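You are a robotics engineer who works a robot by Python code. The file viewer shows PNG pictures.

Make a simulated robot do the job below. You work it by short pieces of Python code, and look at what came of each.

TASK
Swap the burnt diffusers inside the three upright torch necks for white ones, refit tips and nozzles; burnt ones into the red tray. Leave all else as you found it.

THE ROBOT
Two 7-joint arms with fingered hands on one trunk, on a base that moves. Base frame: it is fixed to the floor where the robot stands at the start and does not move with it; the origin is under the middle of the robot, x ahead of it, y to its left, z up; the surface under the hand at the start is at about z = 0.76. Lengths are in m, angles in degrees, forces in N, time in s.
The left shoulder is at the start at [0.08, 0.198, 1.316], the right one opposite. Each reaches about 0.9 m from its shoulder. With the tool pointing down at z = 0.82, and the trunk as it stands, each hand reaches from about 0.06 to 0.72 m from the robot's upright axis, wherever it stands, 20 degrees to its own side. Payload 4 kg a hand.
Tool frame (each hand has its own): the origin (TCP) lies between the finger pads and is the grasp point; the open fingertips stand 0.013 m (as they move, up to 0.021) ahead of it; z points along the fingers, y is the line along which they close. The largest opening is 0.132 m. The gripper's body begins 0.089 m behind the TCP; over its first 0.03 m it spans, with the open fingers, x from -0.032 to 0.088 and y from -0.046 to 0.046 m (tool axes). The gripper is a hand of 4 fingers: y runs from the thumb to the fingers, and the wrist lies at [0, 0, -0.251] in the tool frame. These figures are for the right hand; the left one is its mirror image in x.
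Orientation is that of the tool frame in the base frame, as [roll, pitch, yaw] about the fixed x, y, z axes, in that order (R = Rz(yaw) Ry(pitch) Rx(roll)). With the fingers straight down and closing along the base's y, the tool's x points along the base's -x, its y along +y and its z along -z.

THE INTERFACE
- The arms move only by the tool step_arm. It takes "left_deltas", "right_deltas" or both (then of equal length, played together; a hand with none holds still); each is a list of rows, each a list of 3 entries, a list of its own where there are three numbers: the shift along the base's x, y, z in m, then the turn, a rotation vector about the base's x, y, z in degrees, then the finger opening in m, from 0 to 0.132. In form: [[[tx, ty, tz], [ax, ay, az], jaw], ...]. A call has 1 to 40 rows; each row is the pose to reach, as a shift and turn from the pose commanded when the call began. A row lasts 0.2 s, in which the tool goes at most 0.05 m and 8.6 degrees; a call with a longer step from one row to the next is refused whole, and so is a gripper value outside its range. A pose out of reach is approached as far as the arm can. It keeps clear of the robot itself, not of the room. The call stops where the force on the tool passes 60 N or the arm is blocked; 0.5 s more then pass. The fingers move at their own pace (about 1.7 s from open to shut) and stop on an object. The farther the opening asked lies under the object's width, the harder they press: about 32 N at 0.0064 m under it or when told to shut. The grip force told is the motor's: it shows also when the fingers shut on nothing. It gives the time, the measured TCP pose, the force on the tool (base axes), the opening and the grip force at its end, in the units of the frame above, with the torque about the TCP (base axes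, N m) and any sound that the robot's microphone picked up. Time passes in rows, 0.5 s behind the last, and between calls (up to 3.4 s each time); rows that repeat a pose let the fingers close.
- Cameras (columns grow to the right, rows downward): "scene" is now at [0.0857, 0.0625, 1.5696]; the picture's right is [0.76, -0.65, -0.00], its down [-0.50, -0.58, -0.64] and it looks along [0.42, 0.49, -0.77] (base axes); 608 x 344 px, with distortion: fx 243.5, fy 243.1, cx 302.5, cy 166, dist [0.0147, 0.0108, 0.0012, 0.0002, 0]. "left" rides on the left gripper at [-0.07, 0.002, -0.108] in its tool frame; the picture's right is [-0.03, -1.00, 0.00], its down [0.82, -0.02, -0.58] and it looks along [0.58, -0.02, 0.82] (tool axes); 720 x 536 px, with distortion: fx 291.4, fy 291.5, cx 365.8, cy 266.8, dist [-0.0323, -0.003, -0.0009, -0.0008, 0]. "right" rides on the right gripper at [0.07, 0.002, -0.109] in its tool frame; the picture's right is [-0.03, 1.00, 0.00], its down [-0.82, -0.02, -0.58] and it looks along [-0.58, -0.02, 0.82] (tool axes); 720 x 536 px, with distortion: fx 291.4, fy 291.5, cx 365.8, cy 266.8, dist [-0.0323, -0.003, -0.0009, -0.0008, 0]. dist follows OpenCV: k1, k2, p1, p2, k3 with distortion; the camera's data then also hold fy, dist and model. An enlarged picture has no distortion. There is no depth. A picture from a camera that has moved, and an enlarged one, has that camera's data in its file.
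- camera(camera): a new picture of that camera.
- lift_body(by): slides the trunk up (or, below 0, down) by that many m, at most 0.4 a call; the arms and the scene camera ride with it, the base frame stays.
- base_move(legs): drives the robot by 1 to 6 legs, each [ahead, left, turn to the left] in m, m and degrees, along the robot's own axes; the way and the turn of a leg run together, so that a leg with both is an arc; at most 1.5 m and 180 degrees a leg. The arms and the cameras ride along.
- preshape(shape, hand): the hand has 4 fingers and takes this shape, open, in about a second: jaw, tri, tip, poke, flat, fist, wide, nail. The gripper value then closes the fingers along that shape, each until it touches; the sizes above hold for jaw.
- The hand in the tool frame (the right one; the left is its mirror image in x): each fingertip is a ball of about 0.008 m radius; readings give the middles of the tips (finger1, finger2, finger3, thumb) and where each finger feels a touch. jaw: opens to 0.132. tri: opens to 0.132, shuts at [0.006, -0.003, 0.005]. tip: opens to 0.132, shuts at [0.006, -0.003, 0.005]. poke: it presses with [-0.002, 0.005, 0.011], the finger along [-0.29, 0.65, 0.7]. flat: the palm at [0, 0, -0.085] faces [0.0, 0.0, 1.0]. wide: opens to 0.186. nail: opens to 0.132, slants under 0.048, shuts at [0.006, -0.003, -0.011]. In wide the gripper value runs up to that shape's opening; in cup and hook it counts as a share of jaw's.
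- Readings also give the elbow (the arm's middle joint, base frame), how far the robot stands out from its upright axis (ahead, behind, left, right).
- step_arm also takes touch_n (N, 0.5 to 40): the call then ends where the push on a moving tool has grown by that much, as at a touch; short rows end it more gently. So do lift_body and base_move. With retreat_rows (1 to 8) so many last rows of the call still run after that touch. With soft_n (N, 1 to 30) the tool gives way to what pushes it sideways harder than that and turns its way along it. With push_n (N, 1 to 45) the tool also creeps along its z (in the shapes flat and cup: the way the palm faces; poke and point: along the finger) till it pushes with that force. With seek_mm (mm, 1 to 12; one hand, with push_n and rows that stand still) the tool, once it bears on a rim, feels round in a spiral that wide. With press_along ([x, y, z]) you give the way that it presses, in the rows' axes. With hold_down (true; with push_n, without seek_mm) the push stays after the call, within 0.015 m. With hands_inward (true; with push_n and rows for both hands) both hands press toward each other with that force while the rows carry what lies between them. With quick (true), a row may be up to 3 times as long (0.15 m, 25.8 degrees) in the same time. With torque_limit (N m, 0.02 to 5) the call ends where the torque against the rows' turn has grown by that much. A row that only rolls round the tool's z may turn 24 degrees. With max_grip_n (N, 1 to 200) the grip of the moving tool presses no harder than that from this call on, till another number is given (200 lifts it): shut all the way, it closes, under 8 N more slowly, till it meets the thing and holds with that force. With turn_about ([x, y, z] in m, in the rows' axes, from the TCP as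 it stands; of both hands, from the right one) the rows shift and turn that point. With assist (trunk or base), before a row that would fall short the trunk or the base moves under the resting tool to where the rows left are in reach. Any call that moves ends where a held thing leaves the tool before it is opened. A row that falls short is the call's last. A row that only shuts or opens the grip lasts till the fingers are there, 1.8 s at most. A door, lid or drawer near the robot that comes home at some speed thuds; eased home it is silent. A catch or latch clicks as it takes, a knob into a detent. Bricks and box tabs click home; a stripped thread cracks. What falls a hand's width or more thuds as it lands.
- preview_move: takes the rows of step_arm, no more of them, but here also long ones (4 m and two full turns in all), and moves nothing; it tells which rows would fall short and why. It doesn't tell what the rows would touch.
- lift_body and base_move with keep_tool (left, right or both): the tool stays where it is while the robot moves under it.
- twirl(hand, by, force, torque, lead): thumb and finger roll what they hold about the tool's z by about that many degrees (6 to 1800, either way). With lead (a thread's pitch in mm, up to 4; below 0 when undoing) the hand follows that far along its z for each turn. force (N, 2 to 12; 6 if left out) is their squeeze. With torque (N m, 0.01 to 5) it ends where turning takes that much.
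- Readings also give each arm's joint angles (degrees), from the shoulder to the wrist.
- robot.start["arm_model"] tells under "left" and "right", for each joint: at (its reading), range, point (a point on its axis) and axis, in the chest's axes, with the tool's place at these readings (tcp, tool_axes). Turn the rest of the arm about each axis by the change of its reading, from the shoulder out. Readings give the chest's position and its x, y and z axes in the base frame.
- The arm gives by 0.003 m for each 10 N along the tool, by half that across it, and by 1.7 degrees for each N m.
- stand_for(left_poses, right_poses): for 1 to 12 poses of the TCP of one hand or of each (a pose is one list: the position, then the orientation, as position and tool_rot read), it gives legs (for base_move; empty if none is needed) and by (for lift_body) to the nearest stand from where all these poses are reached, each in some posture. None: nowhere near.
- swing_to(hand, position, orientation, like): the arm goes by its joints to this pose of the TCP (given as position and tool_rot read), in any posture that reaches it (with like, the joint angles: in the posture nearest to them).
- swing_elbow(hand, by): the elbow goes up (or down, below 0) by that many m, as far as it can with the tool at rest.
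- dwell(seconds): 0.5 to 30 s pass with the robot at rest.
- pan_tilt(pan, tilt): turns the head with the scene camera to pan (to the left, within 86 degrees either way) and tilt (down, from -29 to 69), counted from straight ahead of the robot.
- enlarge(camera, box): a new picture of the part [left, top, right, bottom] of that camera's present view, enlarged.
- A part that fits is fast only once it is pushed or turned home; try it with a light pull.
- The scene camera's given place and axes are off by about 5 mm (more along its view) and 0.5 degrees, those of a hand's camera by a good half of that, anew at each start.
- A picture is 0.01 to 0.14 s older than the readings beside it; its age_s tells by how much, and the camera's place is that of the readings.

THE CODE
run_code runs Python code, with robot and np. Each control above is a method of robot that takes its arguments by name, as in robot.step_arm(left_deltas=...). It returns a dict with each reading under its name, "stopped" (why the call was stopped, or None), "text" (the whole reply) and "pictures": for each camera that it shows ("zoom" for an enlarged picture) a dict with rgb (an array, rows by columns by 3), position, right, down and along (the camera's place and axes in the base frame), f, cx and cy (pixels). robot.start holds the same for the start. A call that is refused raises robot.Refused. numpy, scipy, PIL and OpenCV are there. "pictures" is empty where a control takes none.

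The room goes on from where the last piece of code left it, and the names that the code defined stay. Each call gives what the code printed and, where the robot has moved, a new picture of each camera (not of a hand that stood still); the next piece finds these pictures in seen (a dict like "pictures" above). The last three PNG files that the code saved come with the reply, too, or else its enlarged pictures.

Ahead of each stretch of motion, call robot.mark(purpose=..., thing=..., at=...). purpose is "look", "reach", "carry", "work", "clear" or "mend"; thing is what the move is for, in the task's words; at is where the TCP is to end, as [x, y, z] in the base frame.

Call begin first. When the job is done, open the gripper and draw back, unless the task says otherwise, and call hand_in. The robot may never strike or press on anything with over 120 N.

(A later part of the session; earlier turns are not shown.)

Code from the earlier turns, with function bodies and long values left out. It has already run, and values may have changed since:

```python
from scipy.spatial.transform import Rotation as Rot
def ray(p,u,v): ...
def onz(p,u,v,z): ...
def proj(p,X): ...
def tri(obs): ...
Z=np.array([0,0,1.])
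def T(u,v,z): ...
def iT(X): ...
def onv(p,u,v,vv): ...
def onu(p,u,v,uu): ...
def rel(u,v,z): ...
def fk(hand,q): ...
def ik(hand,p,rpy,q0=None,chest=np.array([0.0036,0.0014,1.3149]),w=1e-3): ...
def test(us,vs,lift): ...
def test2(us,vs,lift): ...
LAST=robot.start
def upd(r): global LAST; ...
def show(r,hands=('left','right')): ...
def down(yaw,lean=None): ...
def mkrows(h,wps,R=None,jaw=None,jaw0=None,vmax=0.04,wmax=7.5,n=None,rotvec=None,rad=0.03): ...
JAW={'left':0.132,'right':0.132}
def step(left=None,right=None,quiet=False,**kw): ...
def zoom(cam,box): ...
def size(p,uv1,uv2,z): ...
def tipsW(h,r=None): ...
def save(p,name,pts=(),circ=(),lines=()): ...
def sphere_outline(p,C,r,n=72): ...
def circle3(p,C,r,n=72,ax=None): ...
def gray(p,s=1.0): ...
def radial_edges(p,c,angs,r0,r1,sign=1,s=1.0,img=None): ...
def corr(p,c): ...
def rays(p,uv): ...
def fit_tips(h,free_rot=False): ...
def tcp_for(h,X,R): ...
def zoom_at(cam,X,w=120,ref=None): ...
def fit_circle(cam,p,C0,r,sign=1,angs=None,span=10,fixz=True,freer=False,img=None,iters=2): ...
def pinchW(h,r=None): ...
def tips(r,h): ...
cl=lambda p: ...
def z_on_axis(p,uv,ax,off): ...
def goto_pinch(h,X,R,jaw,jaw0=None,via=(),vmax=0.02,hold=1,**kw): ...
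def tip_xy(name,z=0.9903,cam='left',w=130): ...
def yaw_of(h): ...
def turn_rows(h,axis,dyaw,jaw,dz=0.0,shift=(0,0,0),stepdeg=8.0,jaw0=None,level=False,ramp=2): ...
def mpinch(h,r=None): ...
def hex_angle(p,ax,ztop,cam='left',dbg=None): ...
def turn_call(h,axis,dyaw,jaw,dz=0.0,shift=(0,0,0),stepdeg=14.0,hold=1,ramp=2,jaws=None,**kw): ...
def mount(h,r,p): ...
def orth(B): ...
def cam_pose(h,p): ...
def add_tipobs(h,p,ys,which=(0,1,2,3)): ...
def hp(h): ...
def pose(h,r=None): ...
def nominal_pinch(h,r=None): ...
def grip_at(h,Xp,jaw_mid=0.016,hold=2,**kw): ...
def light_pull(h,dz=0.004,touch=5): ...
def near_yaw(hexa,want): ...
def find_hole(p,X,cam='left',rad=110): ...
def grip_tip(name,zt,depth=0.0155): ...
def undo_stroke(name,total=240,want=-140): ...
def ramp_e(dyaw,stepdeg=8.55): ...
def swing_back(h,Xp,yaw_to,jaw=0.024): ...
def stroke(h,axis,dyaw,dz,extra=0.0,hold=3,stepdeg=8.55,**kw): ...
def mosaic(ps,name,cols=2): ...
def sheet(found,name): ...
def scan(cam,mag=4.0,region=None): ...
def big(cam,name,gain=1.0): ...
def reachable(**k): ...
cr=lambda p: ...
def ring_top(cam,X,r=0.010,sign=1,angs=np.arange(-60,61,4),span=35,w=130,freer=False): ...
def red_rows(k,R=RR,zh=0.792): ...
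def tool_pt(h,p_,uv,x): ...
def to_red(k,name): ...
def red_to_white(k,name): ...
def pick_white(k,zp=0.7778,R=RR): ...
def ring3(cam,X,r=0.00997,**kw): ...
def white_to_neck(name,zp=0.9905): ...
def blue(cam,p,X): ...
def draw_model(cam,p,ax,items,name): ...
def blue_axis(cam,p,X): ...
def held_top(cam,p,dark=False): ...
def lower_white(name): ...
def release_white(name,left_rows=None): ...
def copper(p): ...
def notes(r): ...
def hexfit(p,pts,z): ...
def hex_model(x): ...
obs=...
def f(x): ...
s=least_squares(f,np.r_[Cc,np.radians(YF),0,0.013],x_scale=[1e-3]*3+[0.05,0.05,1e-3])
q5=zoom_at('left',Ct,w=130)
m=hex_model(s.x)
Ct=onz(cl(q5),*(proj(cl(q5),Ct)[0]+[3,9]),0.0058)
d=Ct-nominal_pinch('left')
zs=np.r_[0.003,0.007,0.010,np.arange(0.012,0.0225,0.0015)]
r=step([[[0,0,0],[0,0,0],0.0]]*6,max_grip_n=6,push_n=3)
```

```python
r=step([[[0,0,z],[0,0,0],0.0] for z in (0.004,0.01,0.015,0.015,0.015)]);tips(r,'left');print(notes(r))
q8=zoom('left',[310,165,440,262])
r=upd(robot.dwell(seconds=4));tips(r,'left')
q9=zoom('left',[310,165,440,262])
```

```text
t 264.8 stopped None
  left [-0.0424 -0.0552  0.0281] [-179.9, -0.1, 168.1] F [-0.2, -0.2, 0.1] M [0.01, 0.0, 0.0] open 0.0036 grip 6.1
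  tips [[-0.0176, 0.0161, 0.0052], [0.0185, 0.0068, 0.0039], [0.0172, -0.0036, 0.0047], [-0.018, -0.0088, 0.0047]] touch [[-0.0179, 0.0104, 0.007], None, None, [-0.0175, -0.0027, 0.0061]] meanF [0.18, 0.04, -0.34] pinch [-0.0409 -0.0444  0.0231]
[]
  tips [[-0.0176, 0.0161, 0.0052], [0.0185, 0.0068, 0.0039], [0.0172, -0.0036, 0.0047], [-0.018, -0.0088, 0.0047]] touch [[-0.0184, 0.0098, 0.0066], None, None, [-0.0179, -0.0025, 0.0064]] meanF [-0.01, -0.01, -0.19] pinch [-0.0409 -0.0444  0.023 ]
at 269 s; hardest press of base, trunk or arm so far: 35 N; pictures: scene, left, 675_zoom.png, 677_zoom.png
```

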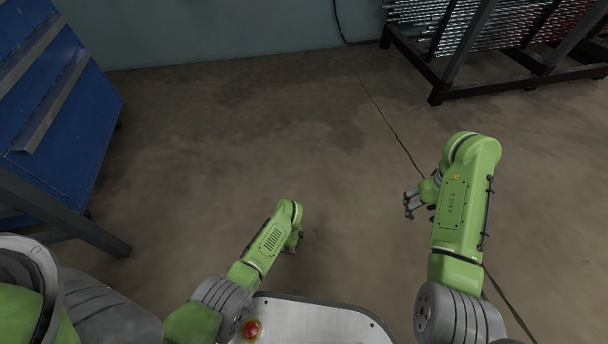

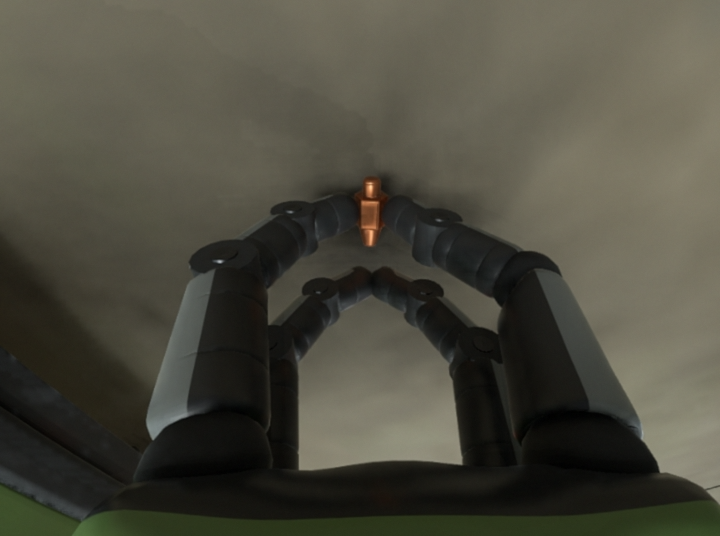

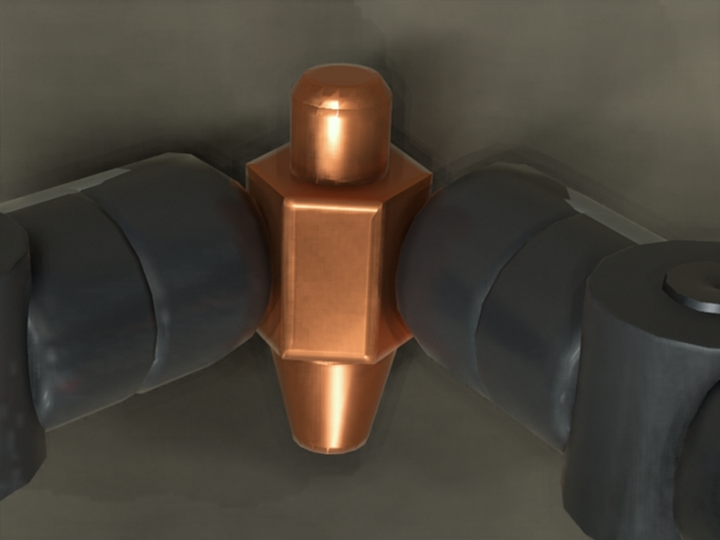

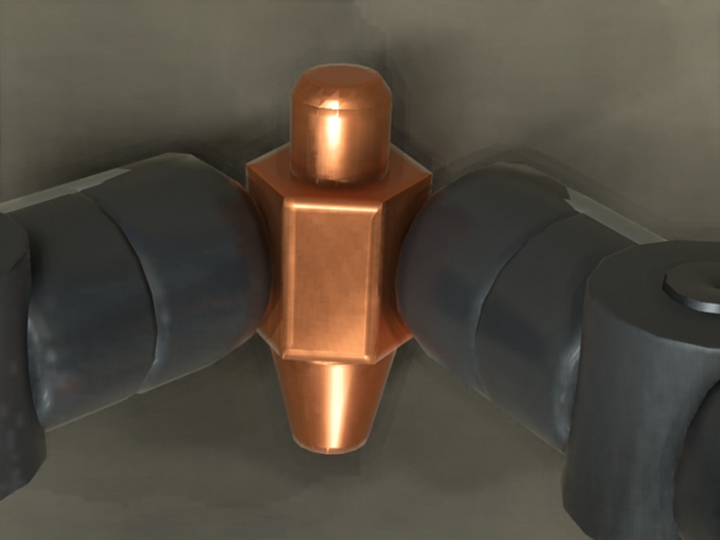

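```python
robot.mark(purpose='mend',thing='fallen tip',at=(pose('left')[0]+[0,0,0.695]).tolist())
r=upd(robot.lift_body(by=0.4));print(notes(r))
r=upd(robot.lift_body(by=1.395-r['chest position'][2]));print(notes(r),r['chest position']);show(r);tips(r,'left');print(r['left_joint angles'])
def level_R(heading):
    z=np.array([np.cos(np.radians(heading)),np.sin(np.radians(heading)),0]);x=Z;y=np.cross(z,x);return Rot.from_matrix(np.stack([x,y,z],1))
ch=np.array([0,0,1.395])
for hdg in (-20,-35,-50,-65):
    Rl=level_R(hdg);p_=tcp_for('left',[0.711-0.2374,0.456-0.2586,0.98],Rl)
    q=LAST['left_joint angles'];R0_=down(hdg)
    for t in np.linspace(0,1,7):
        Rt=Rot.from_rotvec((Rl*R0_.inv()).as_rotvec()*t)*R0_
        q,e,a=ik('left',p_,Rt.as_euler('xyz',degrees=True),q0=q,chest=ch)
    print(hdg,np.round(q),round(e,1),round(a,1),(fk('left',q)[2]+ch)[3])
```

```text
[]
[] [-0.1155, 0.3821, 1.394]
t 278.9 stopped None
  left [-0.0418 -0.0559  0.7367] [-179.9, -0.1, 168.1] F [0.0, 0.0, 0.1] M [-0.01, 0.02, 0.0] open 0.0024 grip 5.6
  right [-0.4192 -0.0807  1.0269] [180.0, 0.2, 88.6] F [0.2, -0.1, 0.0] M [0.0, 0.0, -0.01] open 0.0402 grip 0.1
  tips [[-0.0178, 0.0139, 0.0054], [0.0182, 0.008, 0.0051], [0.0172, -0.0036, 0.0047], [-0.0176, -0.0078, 0.0054]] touch [[-0.0187, 0.0087, 0.0079], None, None, [-0.0185, -0.0034, 0.0072]] meanF None pinch [-0.041  -0.0457  0.7313]
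[-16.9, -10.5, 41.2, 43.9, 154.1, 88.5, -19.0]
-20 [ 25. -15. -25. 117. 121. -52. 171.] 7.1 4.6 [-0.0336  0.1443  1.0807]
-35 [ 30.  -8. -25. 107. 128. -71. 171.] 21.5 13.0 [0.0047 0.1545 1.0684]
-50 [ 35.  14. -12. 115. 163. 163. -53.] 38.9 44.2 [0.1446 0.2434 1.0663]
-65 [ 33.  27. -25. 104. 163. 163. -68.] 30.4 39.5 [0.1757 0.2592 1.0793]
at 279 s; hardest press of base, trunk or arm so far: 35 N; pictures: scene, right, left
```

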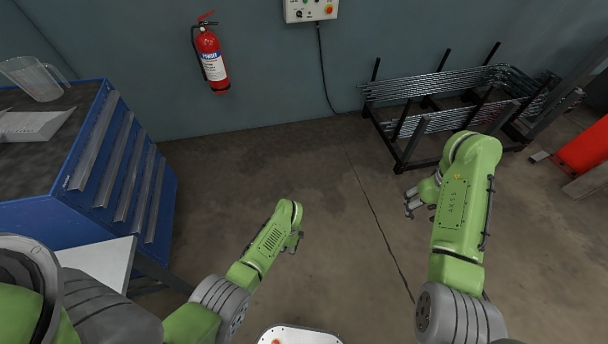

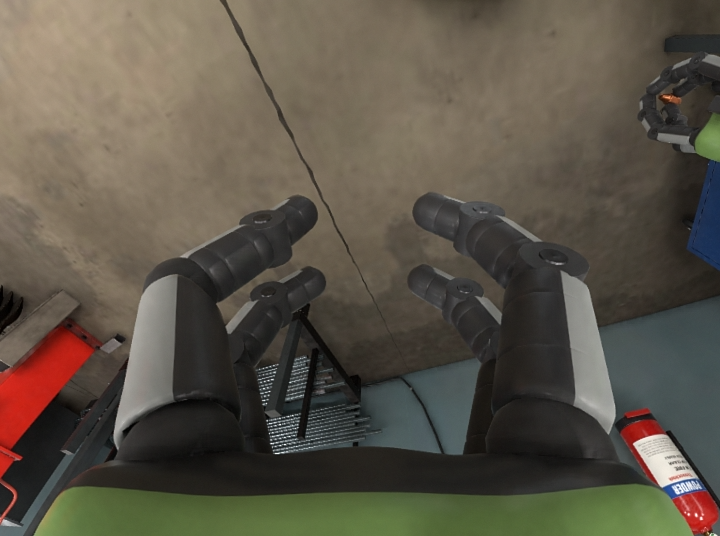

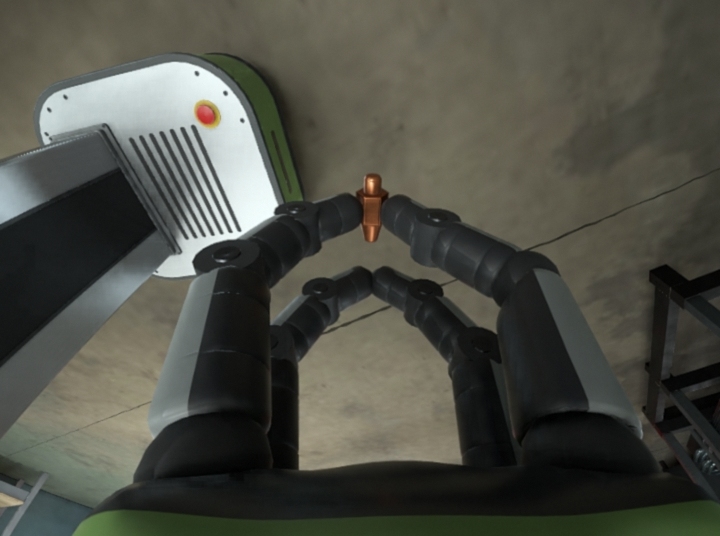

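```python
q10=zoom('left',[310,165,440,262]);q11=zoom('right',[630,65,720,133])
```

```text
at 279 s; hardest press of base, trunk or arm so far: 35 N; pictures: 683_zoom.png, 684_zoom.png
```

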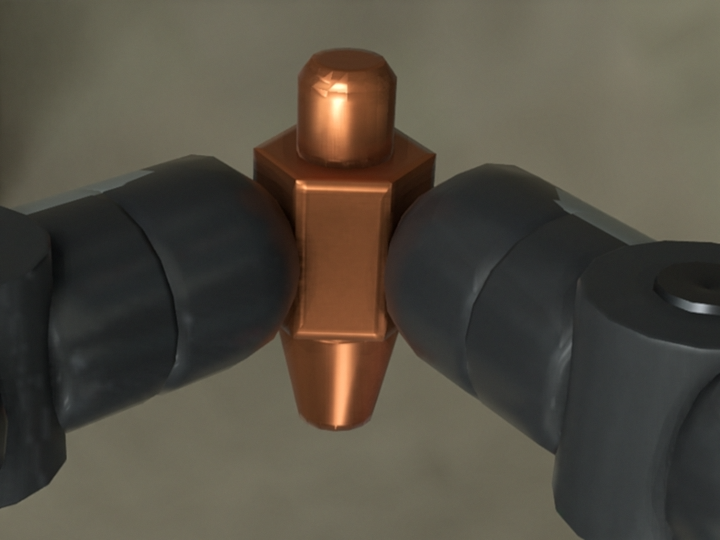

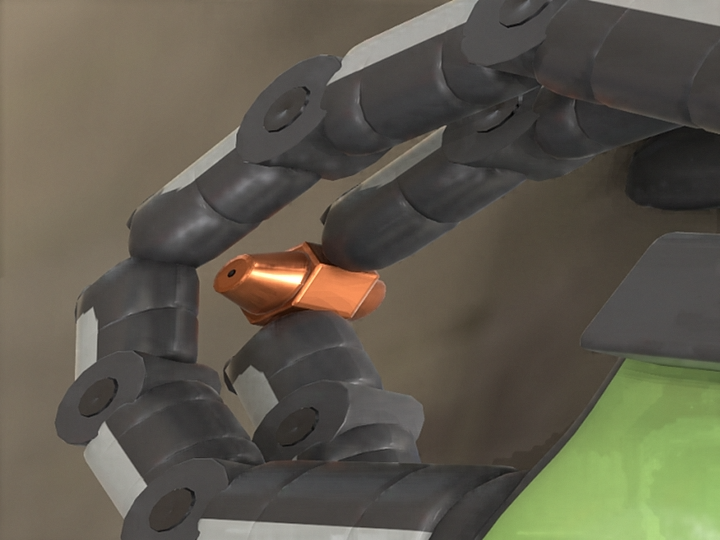

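```python
p0,R0=pose('left');hd=np.radians(LAST['robot x, y, heading'][2]);AH=np.array([np.cos(hd),np.sin(hd),0]);LF=np.array([-np.sin(hd),np.cos(hd),0])
sh=np.array(LAST['chest position'])+0.0766*AH+0.1956*LF
pe=T(0.585,0.05,0.789)
def pol(p): d=p-sh;return np.hypot(d[0],d[1]),np.arctan2(d[1],d[0])
(r0,a0),(r1,a1)=pol(p0),pol(pe);print(r0,np.degrees(a0),r1,np.degrees(a1))
w=np.array([0.35,0.7,1,1,1,1,1,1,1,1,0.7,0.35]);e=np.cumsum(w)/w.sum();rows=[]
dy=199-yaw_of('left')
for t in e:
    rr_=r0+(r1-r0)*np.clip(t*1.6,0,1);a=a0+(a1-a0)*t
    z=np.interp(t,[0,0.5,0.9,1],[p0[2],0.815,0.812,pe[2]])
    p_=np.array([sh[0]+rr_*np.cos(a),sh[1]+rr_*np.sin(a),z]);rows.append([(p_-p0).tolist(),[0,0,float(dy*t)],0.0]);print(np.round(iT(p_),3))
print(robot.preview_move(left_deltas=rows)['text'][:500])
QROWS=rows
```

```text
0.3743038333344391 -108.76867913091198 0.4634720742327456 -7.603307286761639
[-0.043 -0.056  0.741]
[-0.008 -0.088  0.752]
[ 0.051 -0.128  0.768]
[ 0.118 -0.157  0.784]
[ 0.192 -0.173  0.799]
[ 0.269 -0.177  0.815]
[ 0.349 -0.166  0.814]
[ 0.422 -0.132  0.814]
[ 0.486 -0.082  0.813]
[ 0.54  -0.022  0.812]
[0.572 0.025 0.797]
[0.585 0.05  0.789]
every row is in reach
left fingertips at the last pose, as now bent (base frame): [[0.551, 0.257, 0.784], [0.519, 0.24, 0.784], [0.523, 0.229, 0.784], [0.558, 0.236, 0.784]]
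at 279 s; hardest press of base, trunk or arm so far: 35 N; pictures: scene
```

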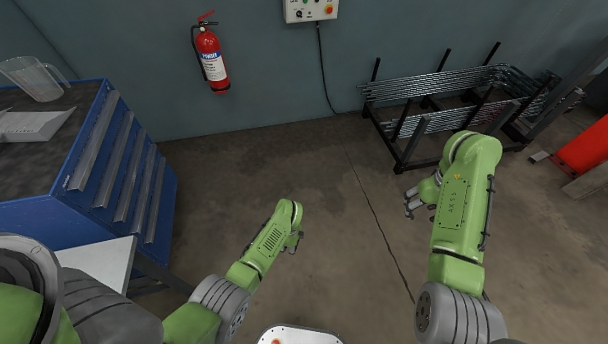

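```python
robot.mark(purpose='mend',thing='fallen tip',at=T(0.585,0.05,0.778).tolist())
r=step(QROWS,quick=True);tips(r,'left');print(notes(r))
if not r['stopped']:
    r=step([[[0,0,-z],[0,0,0],0.0] for z in np.arange(0.003,0.022,0.003)],touch_n=2);tips(r,'left');print(notes(r))
q12=zoom('left',[310,165,440,262])
```

```text
t 281.7 stopped stopped in row 12 (left hand): the held thing left the tool; the commanded pose is now the measured one
  left [0.5251 0.1712 0.8067] [-179.3, -0.5, -163.4] F [-0.5, -0.5, -0.1] M [0.01, -0.01, -0.01] open 0.0006 grip 6.1
  tips [[-0.018, 0.0071, 0.0025], [0.0182, 0.008, 0.0051], [0.0172, -0.0036, 0.0047], [-0.0179, -0.0042, 0.0028]] touch None meanF None pinch [ 0.5702 -0.0084  0.8039]
['stopped in row 12 (left hand): the held thing left the tool; the commanded pose is now the measured one']
at 282 s; hardest press of base, trunk or arm so far: 35 N; pictures: scene, left, 690_zoom.png
```

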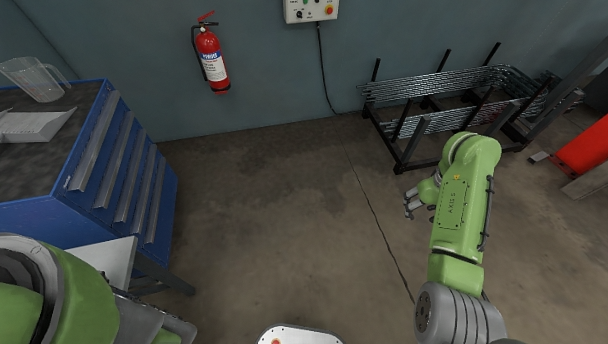

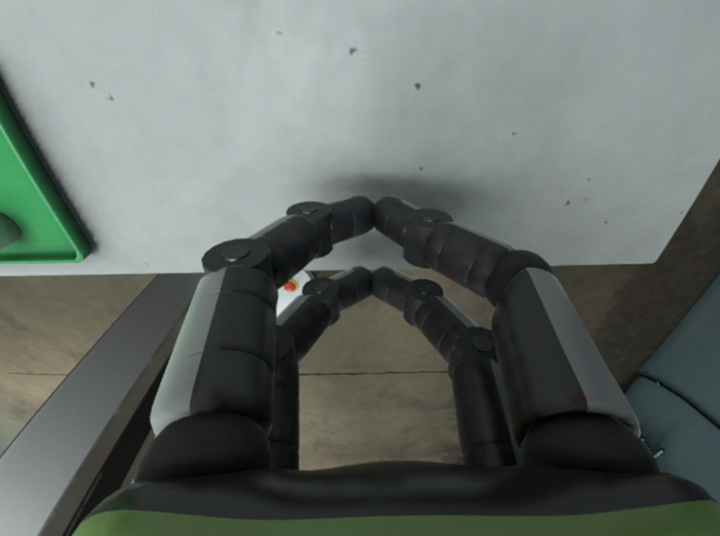

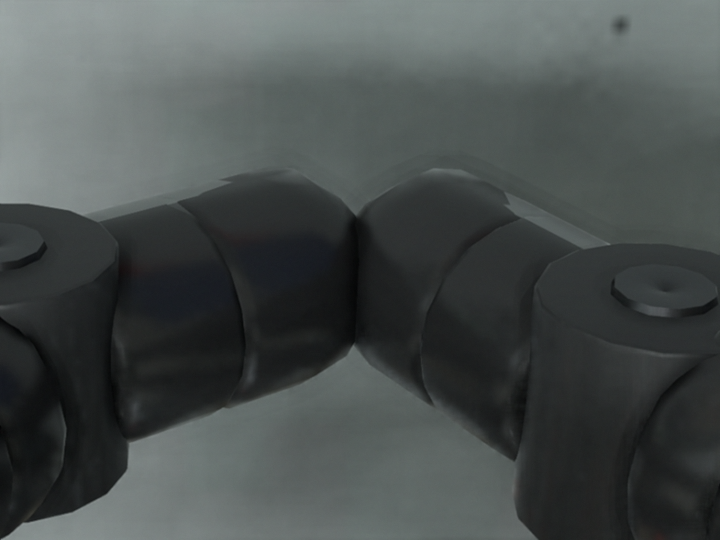

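```python
print(LAST['text'][-500:])
robot.mark(purpose='look',thing='fallen tip',at=pose('left')[0].tolist())
r=upd(robot.pan_tilt(pan=65,tilt=50));print(notes(r))
big('scene','scene_now.png',1.4);big('right','right_now.png',1.4)
FS=scan('scene',4);FR=scan('right',3);FL=scan('left',3);sheet(FS+FR+FL,'m1.png');print(len(FS),len(FR),len(FL))
```

```text
out the tool's z of: [90.0, -260.0]
trunk travel left (down, up): [-0.808, 0.032]
robot x, y, heading: [-0.1138, 0.3825, -91.9]
stands out: [0.532, 0.275, 0.74, 0.353]
chest position: [-0.1136, 0.3807, 1.3979]
chest axes: [[-0.0342, -0.9994, -0.0026], [0.9994, -0.0342, -0.0005], [0.0005, -0.0026, 1.0]]
head pan, tilt: [7.9, 52.0]
hardest press of base, trunk or arm so far: 35 N
stops so far: 2
stopped in row 12 (left hand): the held thing left the tool; the commanded pose is now the measured one
[]
3 24 3
at 286 s; hardest press of base, trunk or arm so far: 35 N; pictures: scene, scene_now.png, right_now.png, m1.png
```

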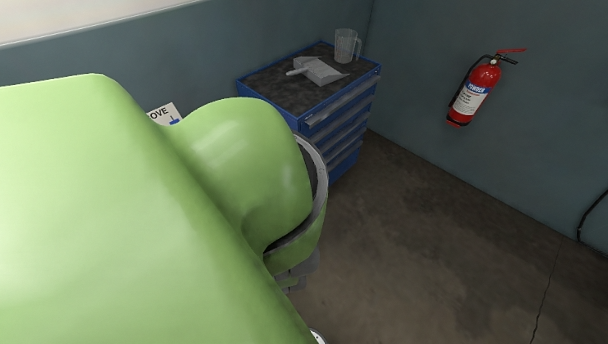

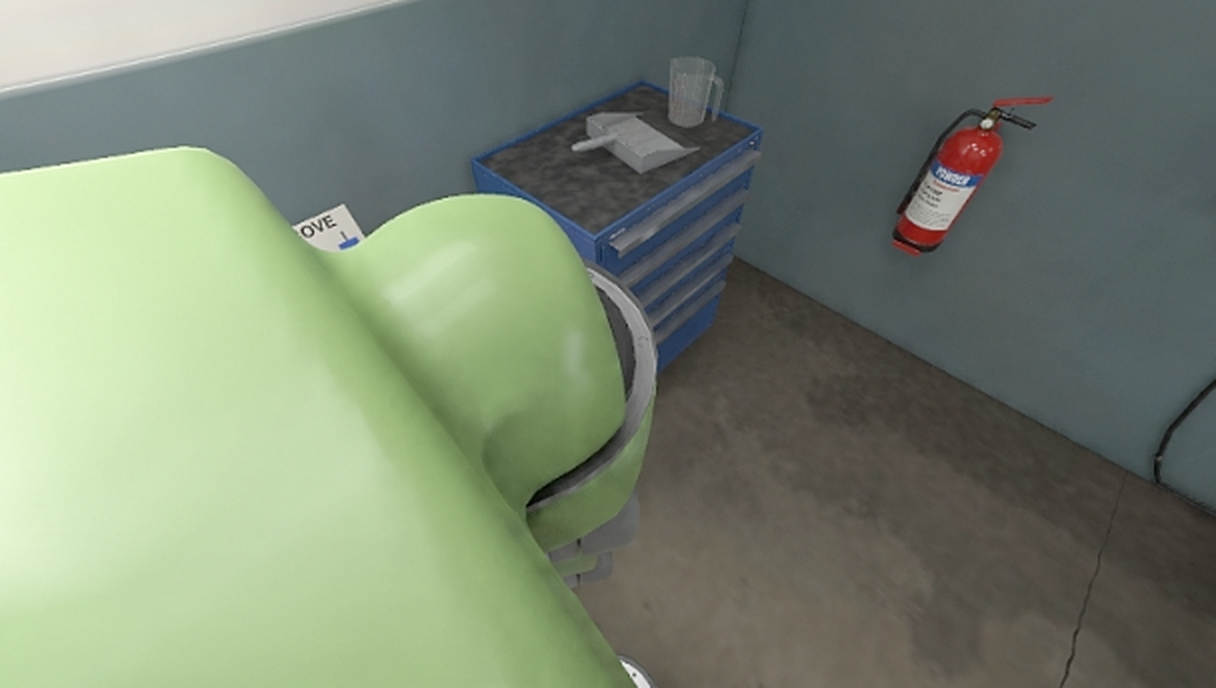

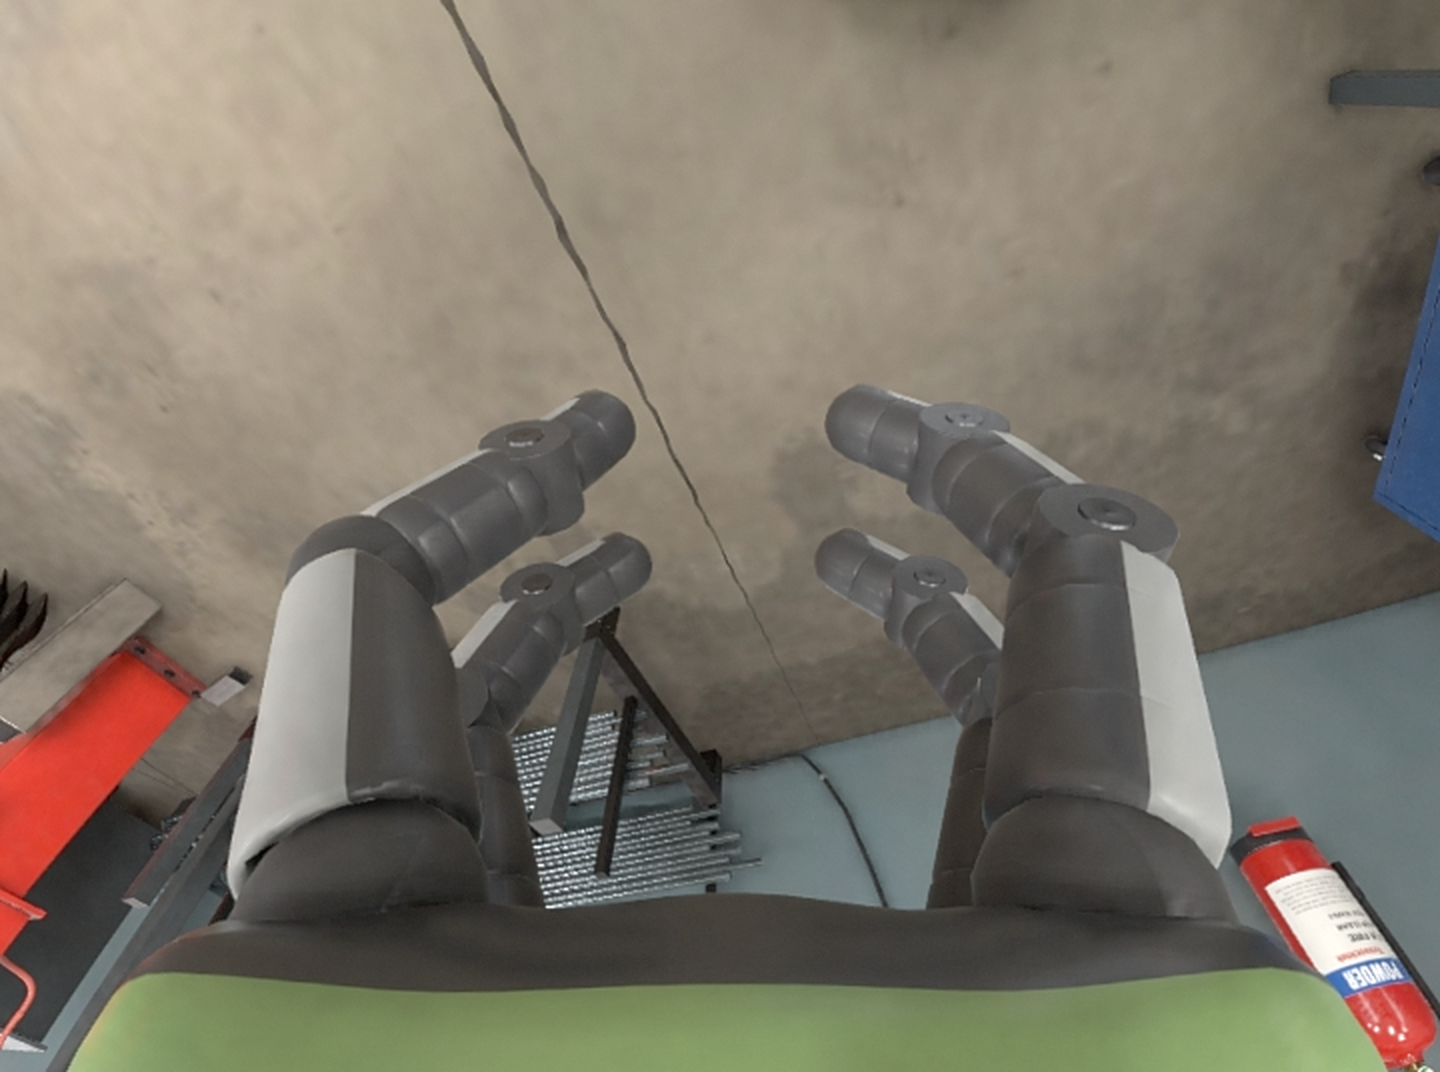

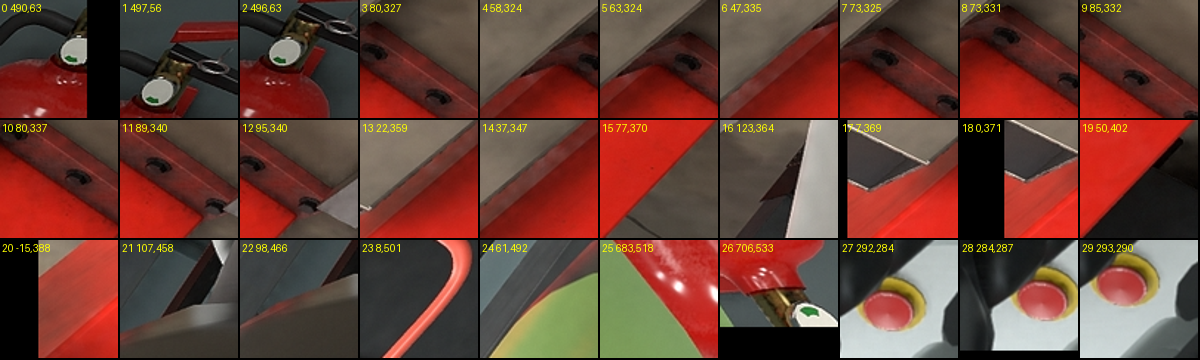

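```python
tg=T(0.58,0.0,1.02)
robot.mark(purpose='look',thing='fallen tip',at=tg.tolist())
rows=mkrows('left',[tg],rotvec=[0,0,175],jaw=0.132,jaw0=0.0,wmax=8.5)
if reachable(left_deltas=rows):
    r=step(rows);print(notes(r));big('left','left_now.png',1.4)
```

```text
t 292.2 stopped None
  left [0.5493 0.1903 1.0212] [-178.8, -0.3, 11.3] F [0.7, -0.5, 0.6] M [-0.03, 0.05, 0.01] open 0.1312 grip 0.0
[]
at 292 s; hardest press of base, trunk or arm so far: 35 N; pictures: scene, left, left_now.png
```

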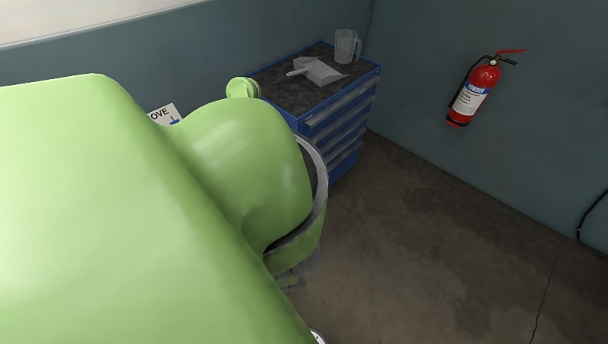

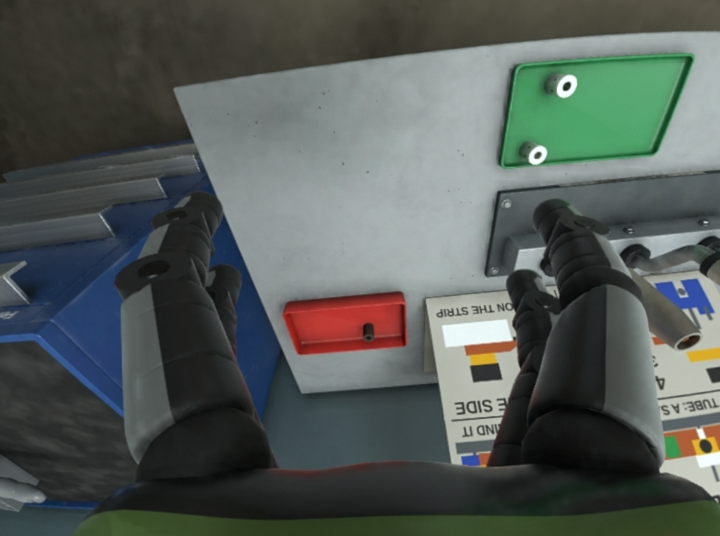

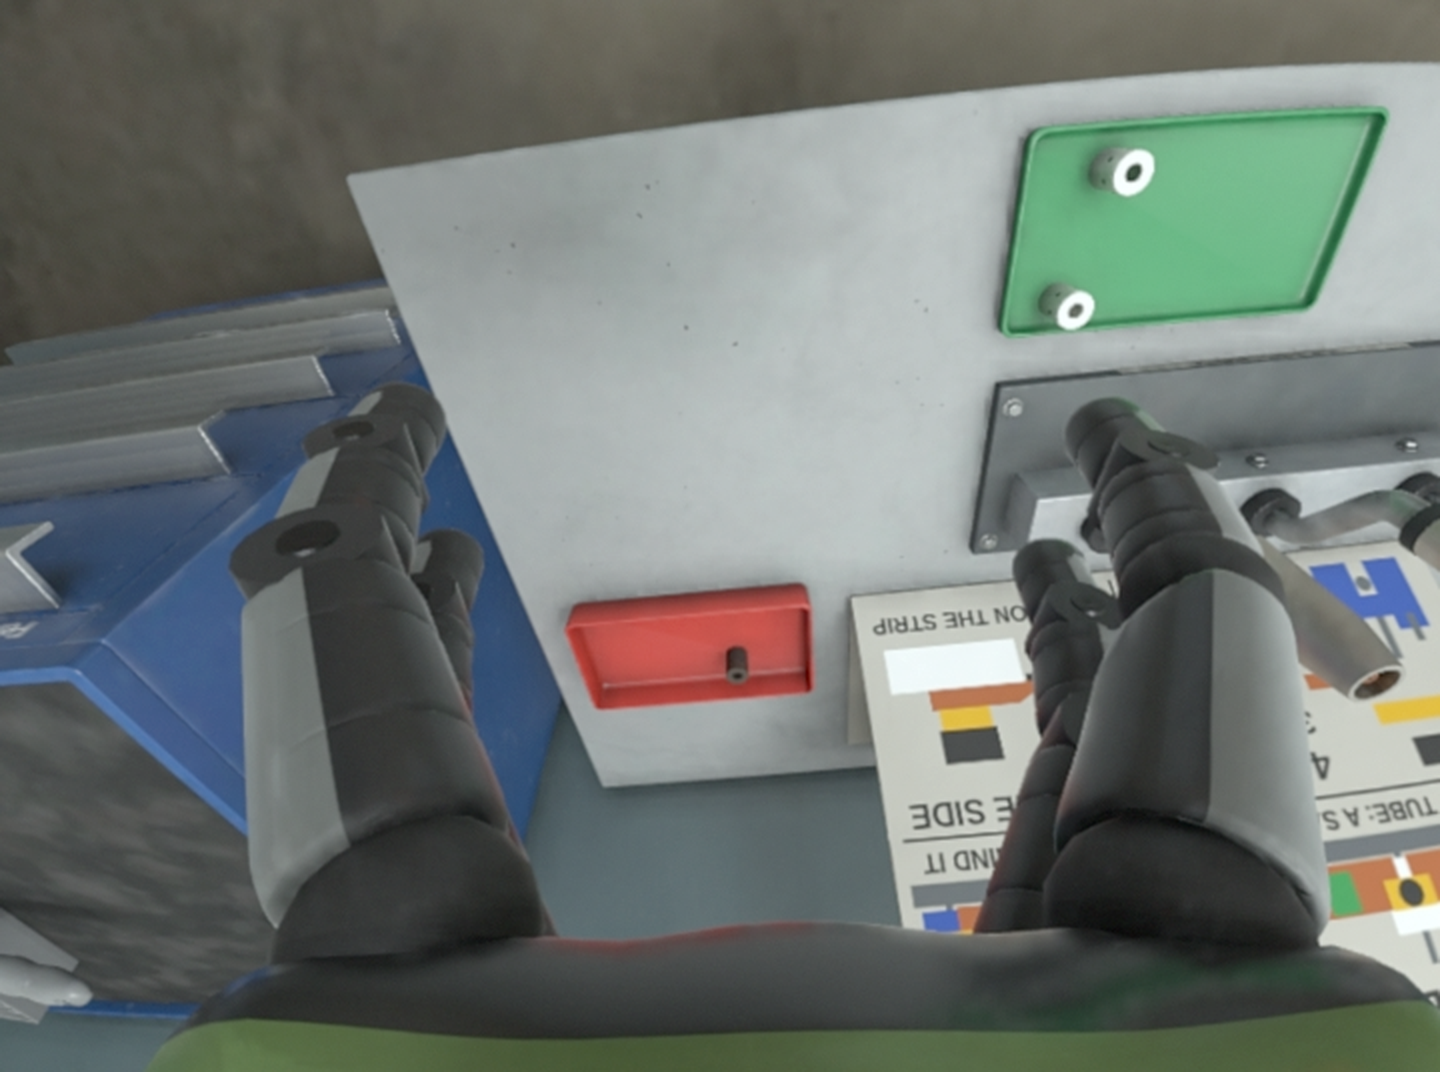

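```python
tg=T(0.27,-0.14,0.88)
robot.mark(purpose='look',thing='fallen tip',at=tg.tolist())
rows=mkrows('left',[T(0.44,-0.10,0.97),tg],R=down(28),vmax=0.04,rad=0.08)
if reachable(left_deltas=rows):
    r=step(rows);print(notes(r));big('left','left_now.png',1.8)
    FL=scan('left',4,region=(0,0,720,330));sheet(FL,'m1.png');print(len(FL))
```

```text
t 295.8 stopped None
  left [ 0.3034 -0.0438  0.8797] [-179.8, -0.3, 28.0] F [0.0, 0.1, 0.1] M [0.0, 0.04, -0.02] open 0.1312 grip 0.0
[]
2
at 296 s; hardest press of base, trunk or arm so far: 35 N; pictures: scene, left, left_now.png, m1.png
```

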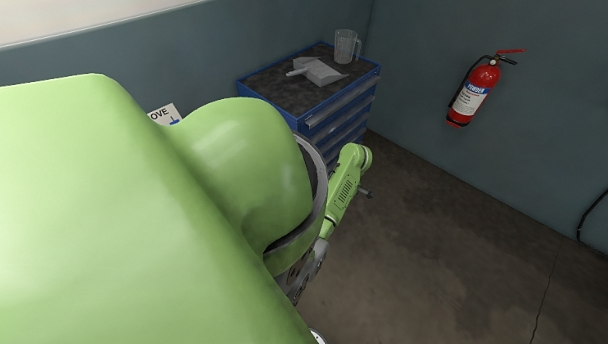

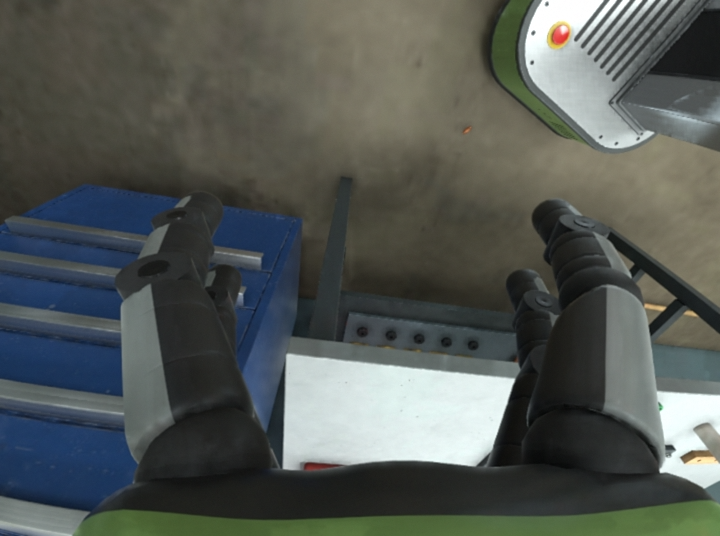

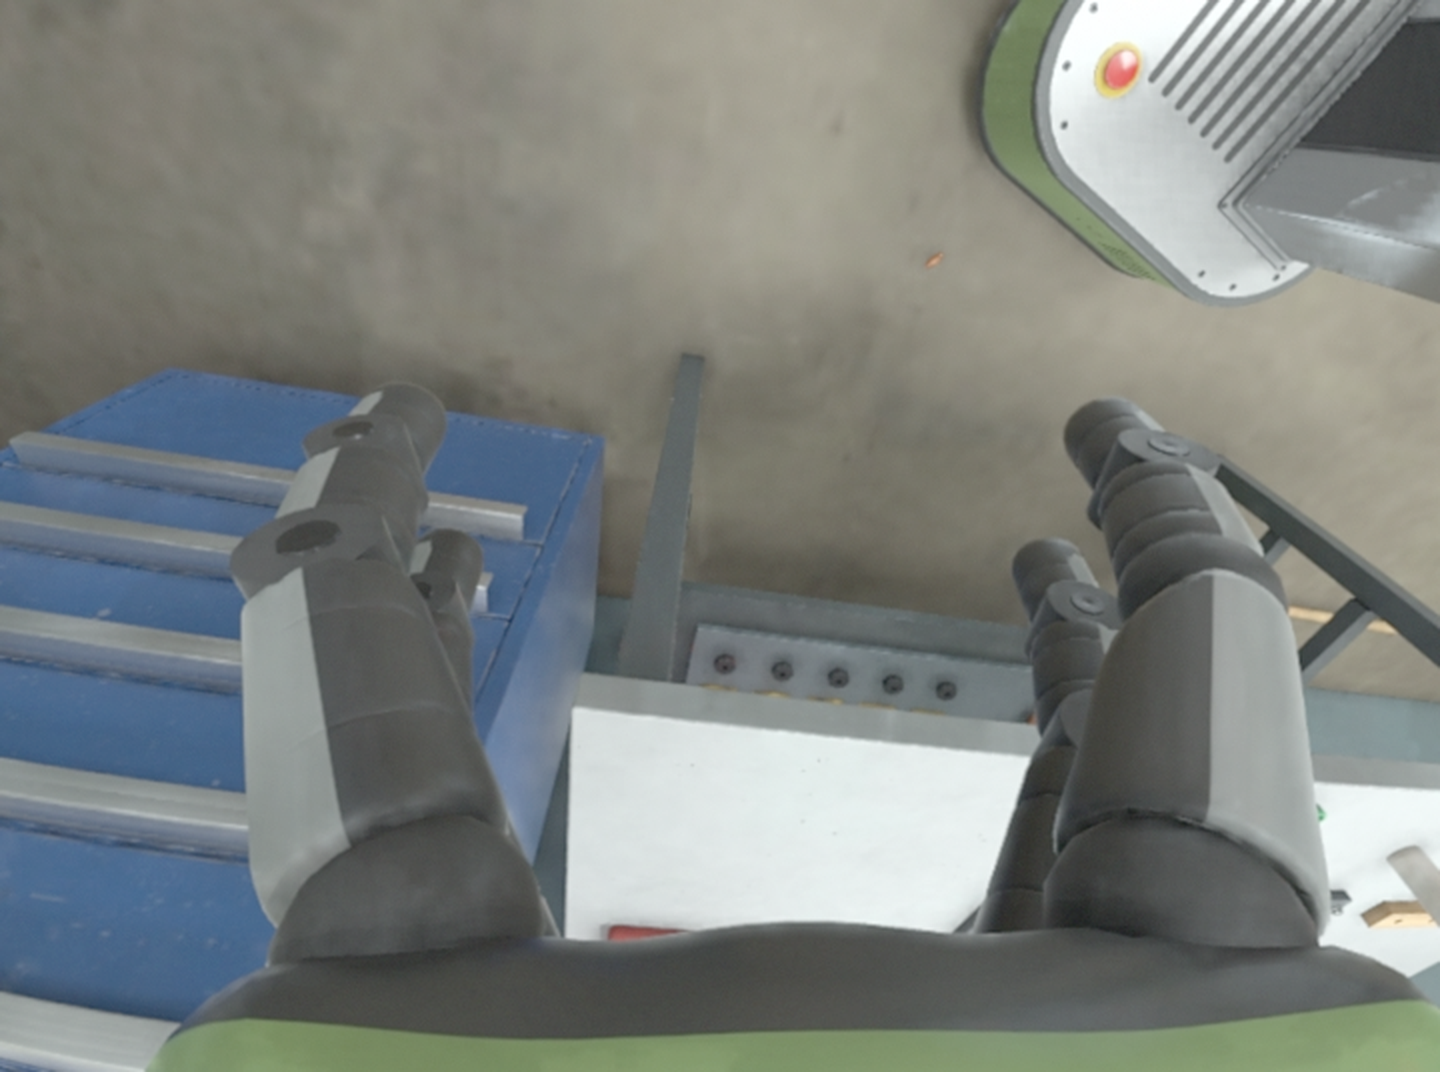

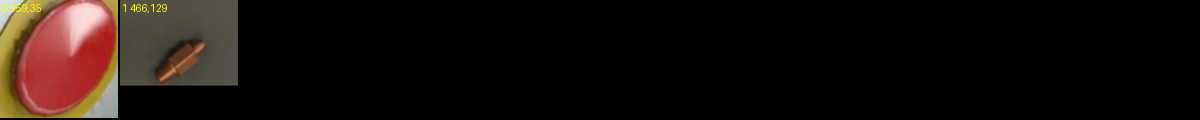

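```python
q13=zoom('left',[436,107,496,152]);m1,c1_=copper(q13)
FT=onz(cl(q13),*c1_,0.006);print(FT,iT(FT));b0=np.r_[LAST['robot x, y, heading'][:2],0];print('rel',(FT-b0)@AH,(FT-b0)@LF)
```

```text
[0.2409 0.2798 0.006 ] [0.3188 0.1861 0.006 ]
rel 0.09091448898971538 0.3578906427486093
at 296 s; hardest press of base, trunk or arm so far: 35 N; pictures: 783_zoom.png
```

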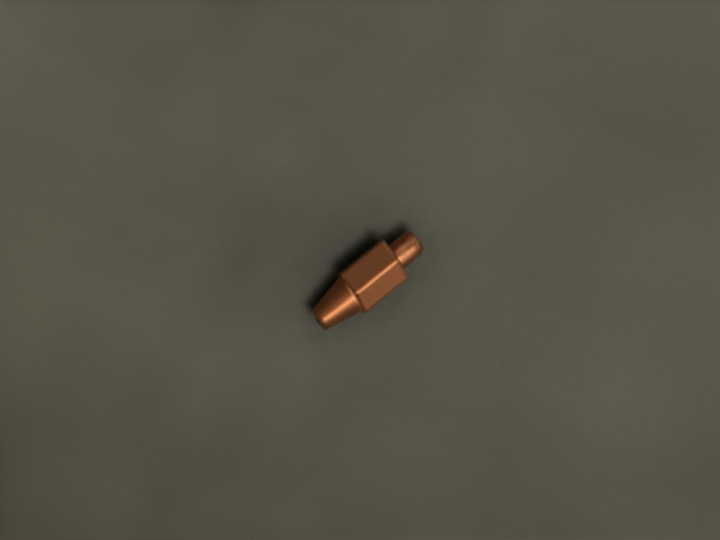

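```python
ca=onz(cl(q13),318,320,0.007);cb=onz(cl(q13),416,239,0.007);a_=cb-ca;HA=np.degrees(np.arctan2(a_[1],a_[0]));print('cone->stud heading (base)',HA,'table',HA-19,np.linalg.norm(a_))
# hand pose in the robot's own axes, the same before and after the drive
def relW(a,l,z):
    x,y,h_=LAST['robot x, y, heading'];h_=np.radians(h_);return np.array([x+a*np.cos(h_)-l*np.sin(h_),y+a*np.sin(h_)+l*np.cos(h_),z])
want=((HA-19+90)%180)-90;print('rel yaw',want,'now',yaw_of('left')+91.9)
rows=mkrows('left',[relW(0.50,0.30,0.80),relW(0.49,0.13,0.73)],rotvec=[0,0,want-(yaw_of('left')+91.9)],wmax=8.4,rad=0.08)
print(len(rows),reachable(left_deltas=rows))
```

```text
cone->stud heading (base) 161.25489664119578 table 142.25489664119578 0.029787611438488695
rel yaw -37.745103358804215 now 119.80997503731086
26 True
at 296 s; hardest press of base, trunk or arm so far: 35 N; pictures: scene
```

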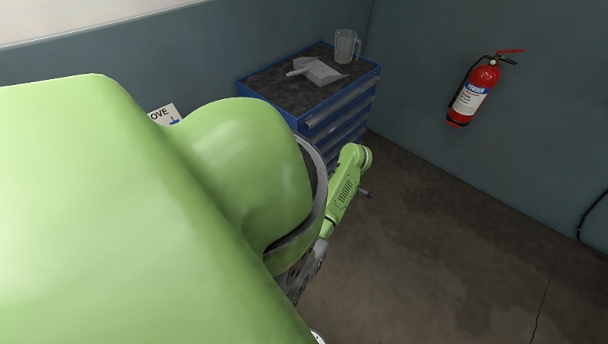

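```python
robot.mark(purpose='mend',thing='fallen tip',at=[float(FT[0]),float(FT[1]),0.012])
r=step(rows);print(notes(r),r['left_joint angles'])
r=upd(robot.base_move(legs=[[0.365,-0.005,0],[0,0,110.9]]));print(notes(r),r['robot x, y, heading']);show(r)
r=upd(robot.pan_tilt(pan=5,tilt=55))
b0=np.r_[LAST['robot x, y, heading'][:2],0];print(iT(b0),iT(pose('left')[0]),iT(pose('right')[0]))
```

```text
t 301.3 stopped None
  left [-0.0007 -0.1119  0.7312] [179.8, 0.1, -129.3] F [-0.4, -0.3, -0.1] M [0.01, 0.01, 0.0] open 0.1312 grip 0.0
[] [-9.1, 11.4, 10.5, 53.7, 153.5, 90.1, 35.2]
[] [-0.1382, 0.0182, 17.9]
t 308.5 stopped None
  left [0.297  0.2968 0.7315] [179.7, -0.1, -19.5] F [0.0, -0.1, 0.0] M [-0.02, 0.01, 0.03] open 0.1312 grip 0.0
  right [ 0.4072 -0.1072  1.0288] [180.0, 0.1, -161.8] F [-0.4, 0.4, -0.2] M [0.0, -0.01, 0.02] open 0.0402 grip 0.0
[-0.1247  0.0622  0.    ] [0.3777 0.1829 0.7297] [ 0.3505 -0.2357  1.0297]
at 310 s; hardest press of base, trunk or arm so far: 35 N; pictures: scene, right, left
```

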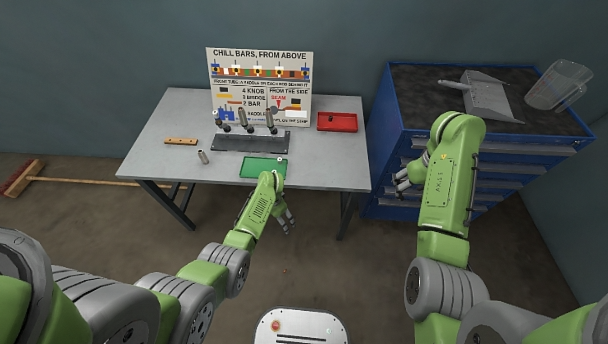

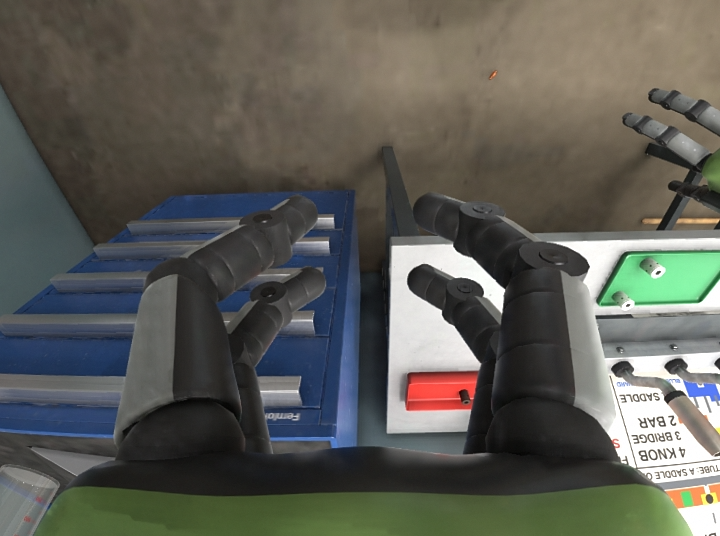

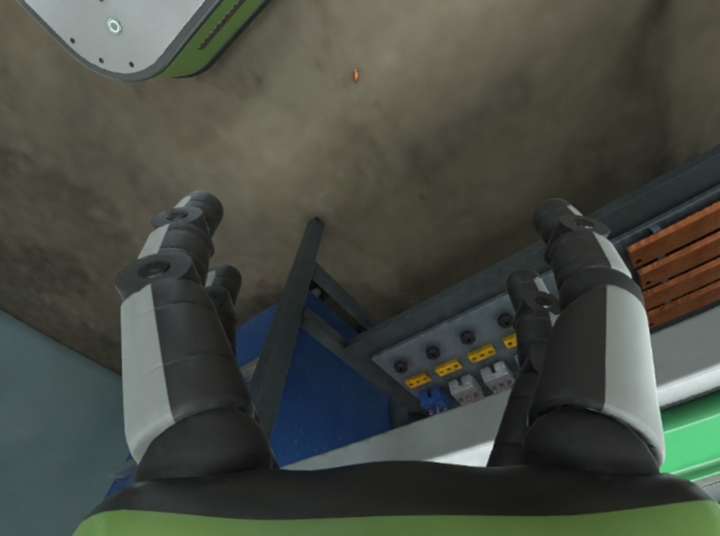

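```python
q14=zoom('left',[326,52,386,97]);m1,c1_=copper(q14);FT=onz(cl(q14),*c1_,0.007);print(iT(FT))
RF=down(HA-180)
r=upd(robot.preshape(shape='nail',hand='left'));JAW['left']=0.132;print(r['left_fingertips'])
hv=tcp_for('left',np.r_[FT[:2],0.765],RF)
rows=mkrows('left',[hv],R=RF,jaw=0.026,jaw0=0.132,n=10)
r=step(rows);print(notes(r),r['left_joint angles'],r['left_fingertips'])
r=upd(robot.lift_body(by=-0.4));print(notes(r))
if not notes(r):
    r=upd(robot.lift_body(by=0.70-r['chest position'][2]));print(notes(r))
show(r);tips(r,'left');print(r['left_joint angles'],r['chest position'])
q15=zoom('left',[270,120,490,300])
```

```text
[0.3219 0.1851 0.007 ]
[[-0.0182, 0.0738, 0.0054], [0.018, 0.0741, 0.005], [0.0177, -0.0745, 0.0051], [-0.0181, -0.0737, 0.0049]]
t 314.1 stopped None
  left [0.2613 0.2739 0.7701] [179.8, 0.0, -19.0] F [0.0, 0.6, -0.6] M [0.01, -0.02, 0.01] open 0.025 grip 0.1
[] [-11.4, -2.2, 19.0, 68.5, 148.0, 103.0, 32.6] [[-0.0179, 0.0211, -0.0112], [0.0186, 0.0201, -0.0101], [0.0177, -0.0199, -0.0108], [-0.0186, -0.0209, -0.0117]]
[]
[]
t 323.4 stopped None
  left [0.2612 0.2753 0.0686] [179.8, 0.0, -19.0] F [1.0, -0.9, -1.3] M [0.0, -0.03, 0.02] open 0.0249 grip 0.1
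  right [ 0.406  -0.1076  0.3277] [180.0, 0.2, -161.8] F [1.0, 0.4, -0.6] M [0.02, -0.01, 0.0] open 0.0402 grip 0.1
  tips [[-0.0179, 0.0211, -0.0112], [0.0184, 0.0212, -0.0107], [0.0186, -0.0209, -0.0114], [-0.0186, -0.0209, -0.0117]] touch None meanF None pinch [0.3222 0.1865 0.0801]
[-11.4, -1.6, 17.7, 69.5, 147.9, 103.3, 32.5] [-0.1312, 0.0222, 0.7005]
at 323 s; hardest press of base, trunk or arm so far: 35 N; pictures: scene, right, left, 795_zoom.png, 801_zoom.png
```

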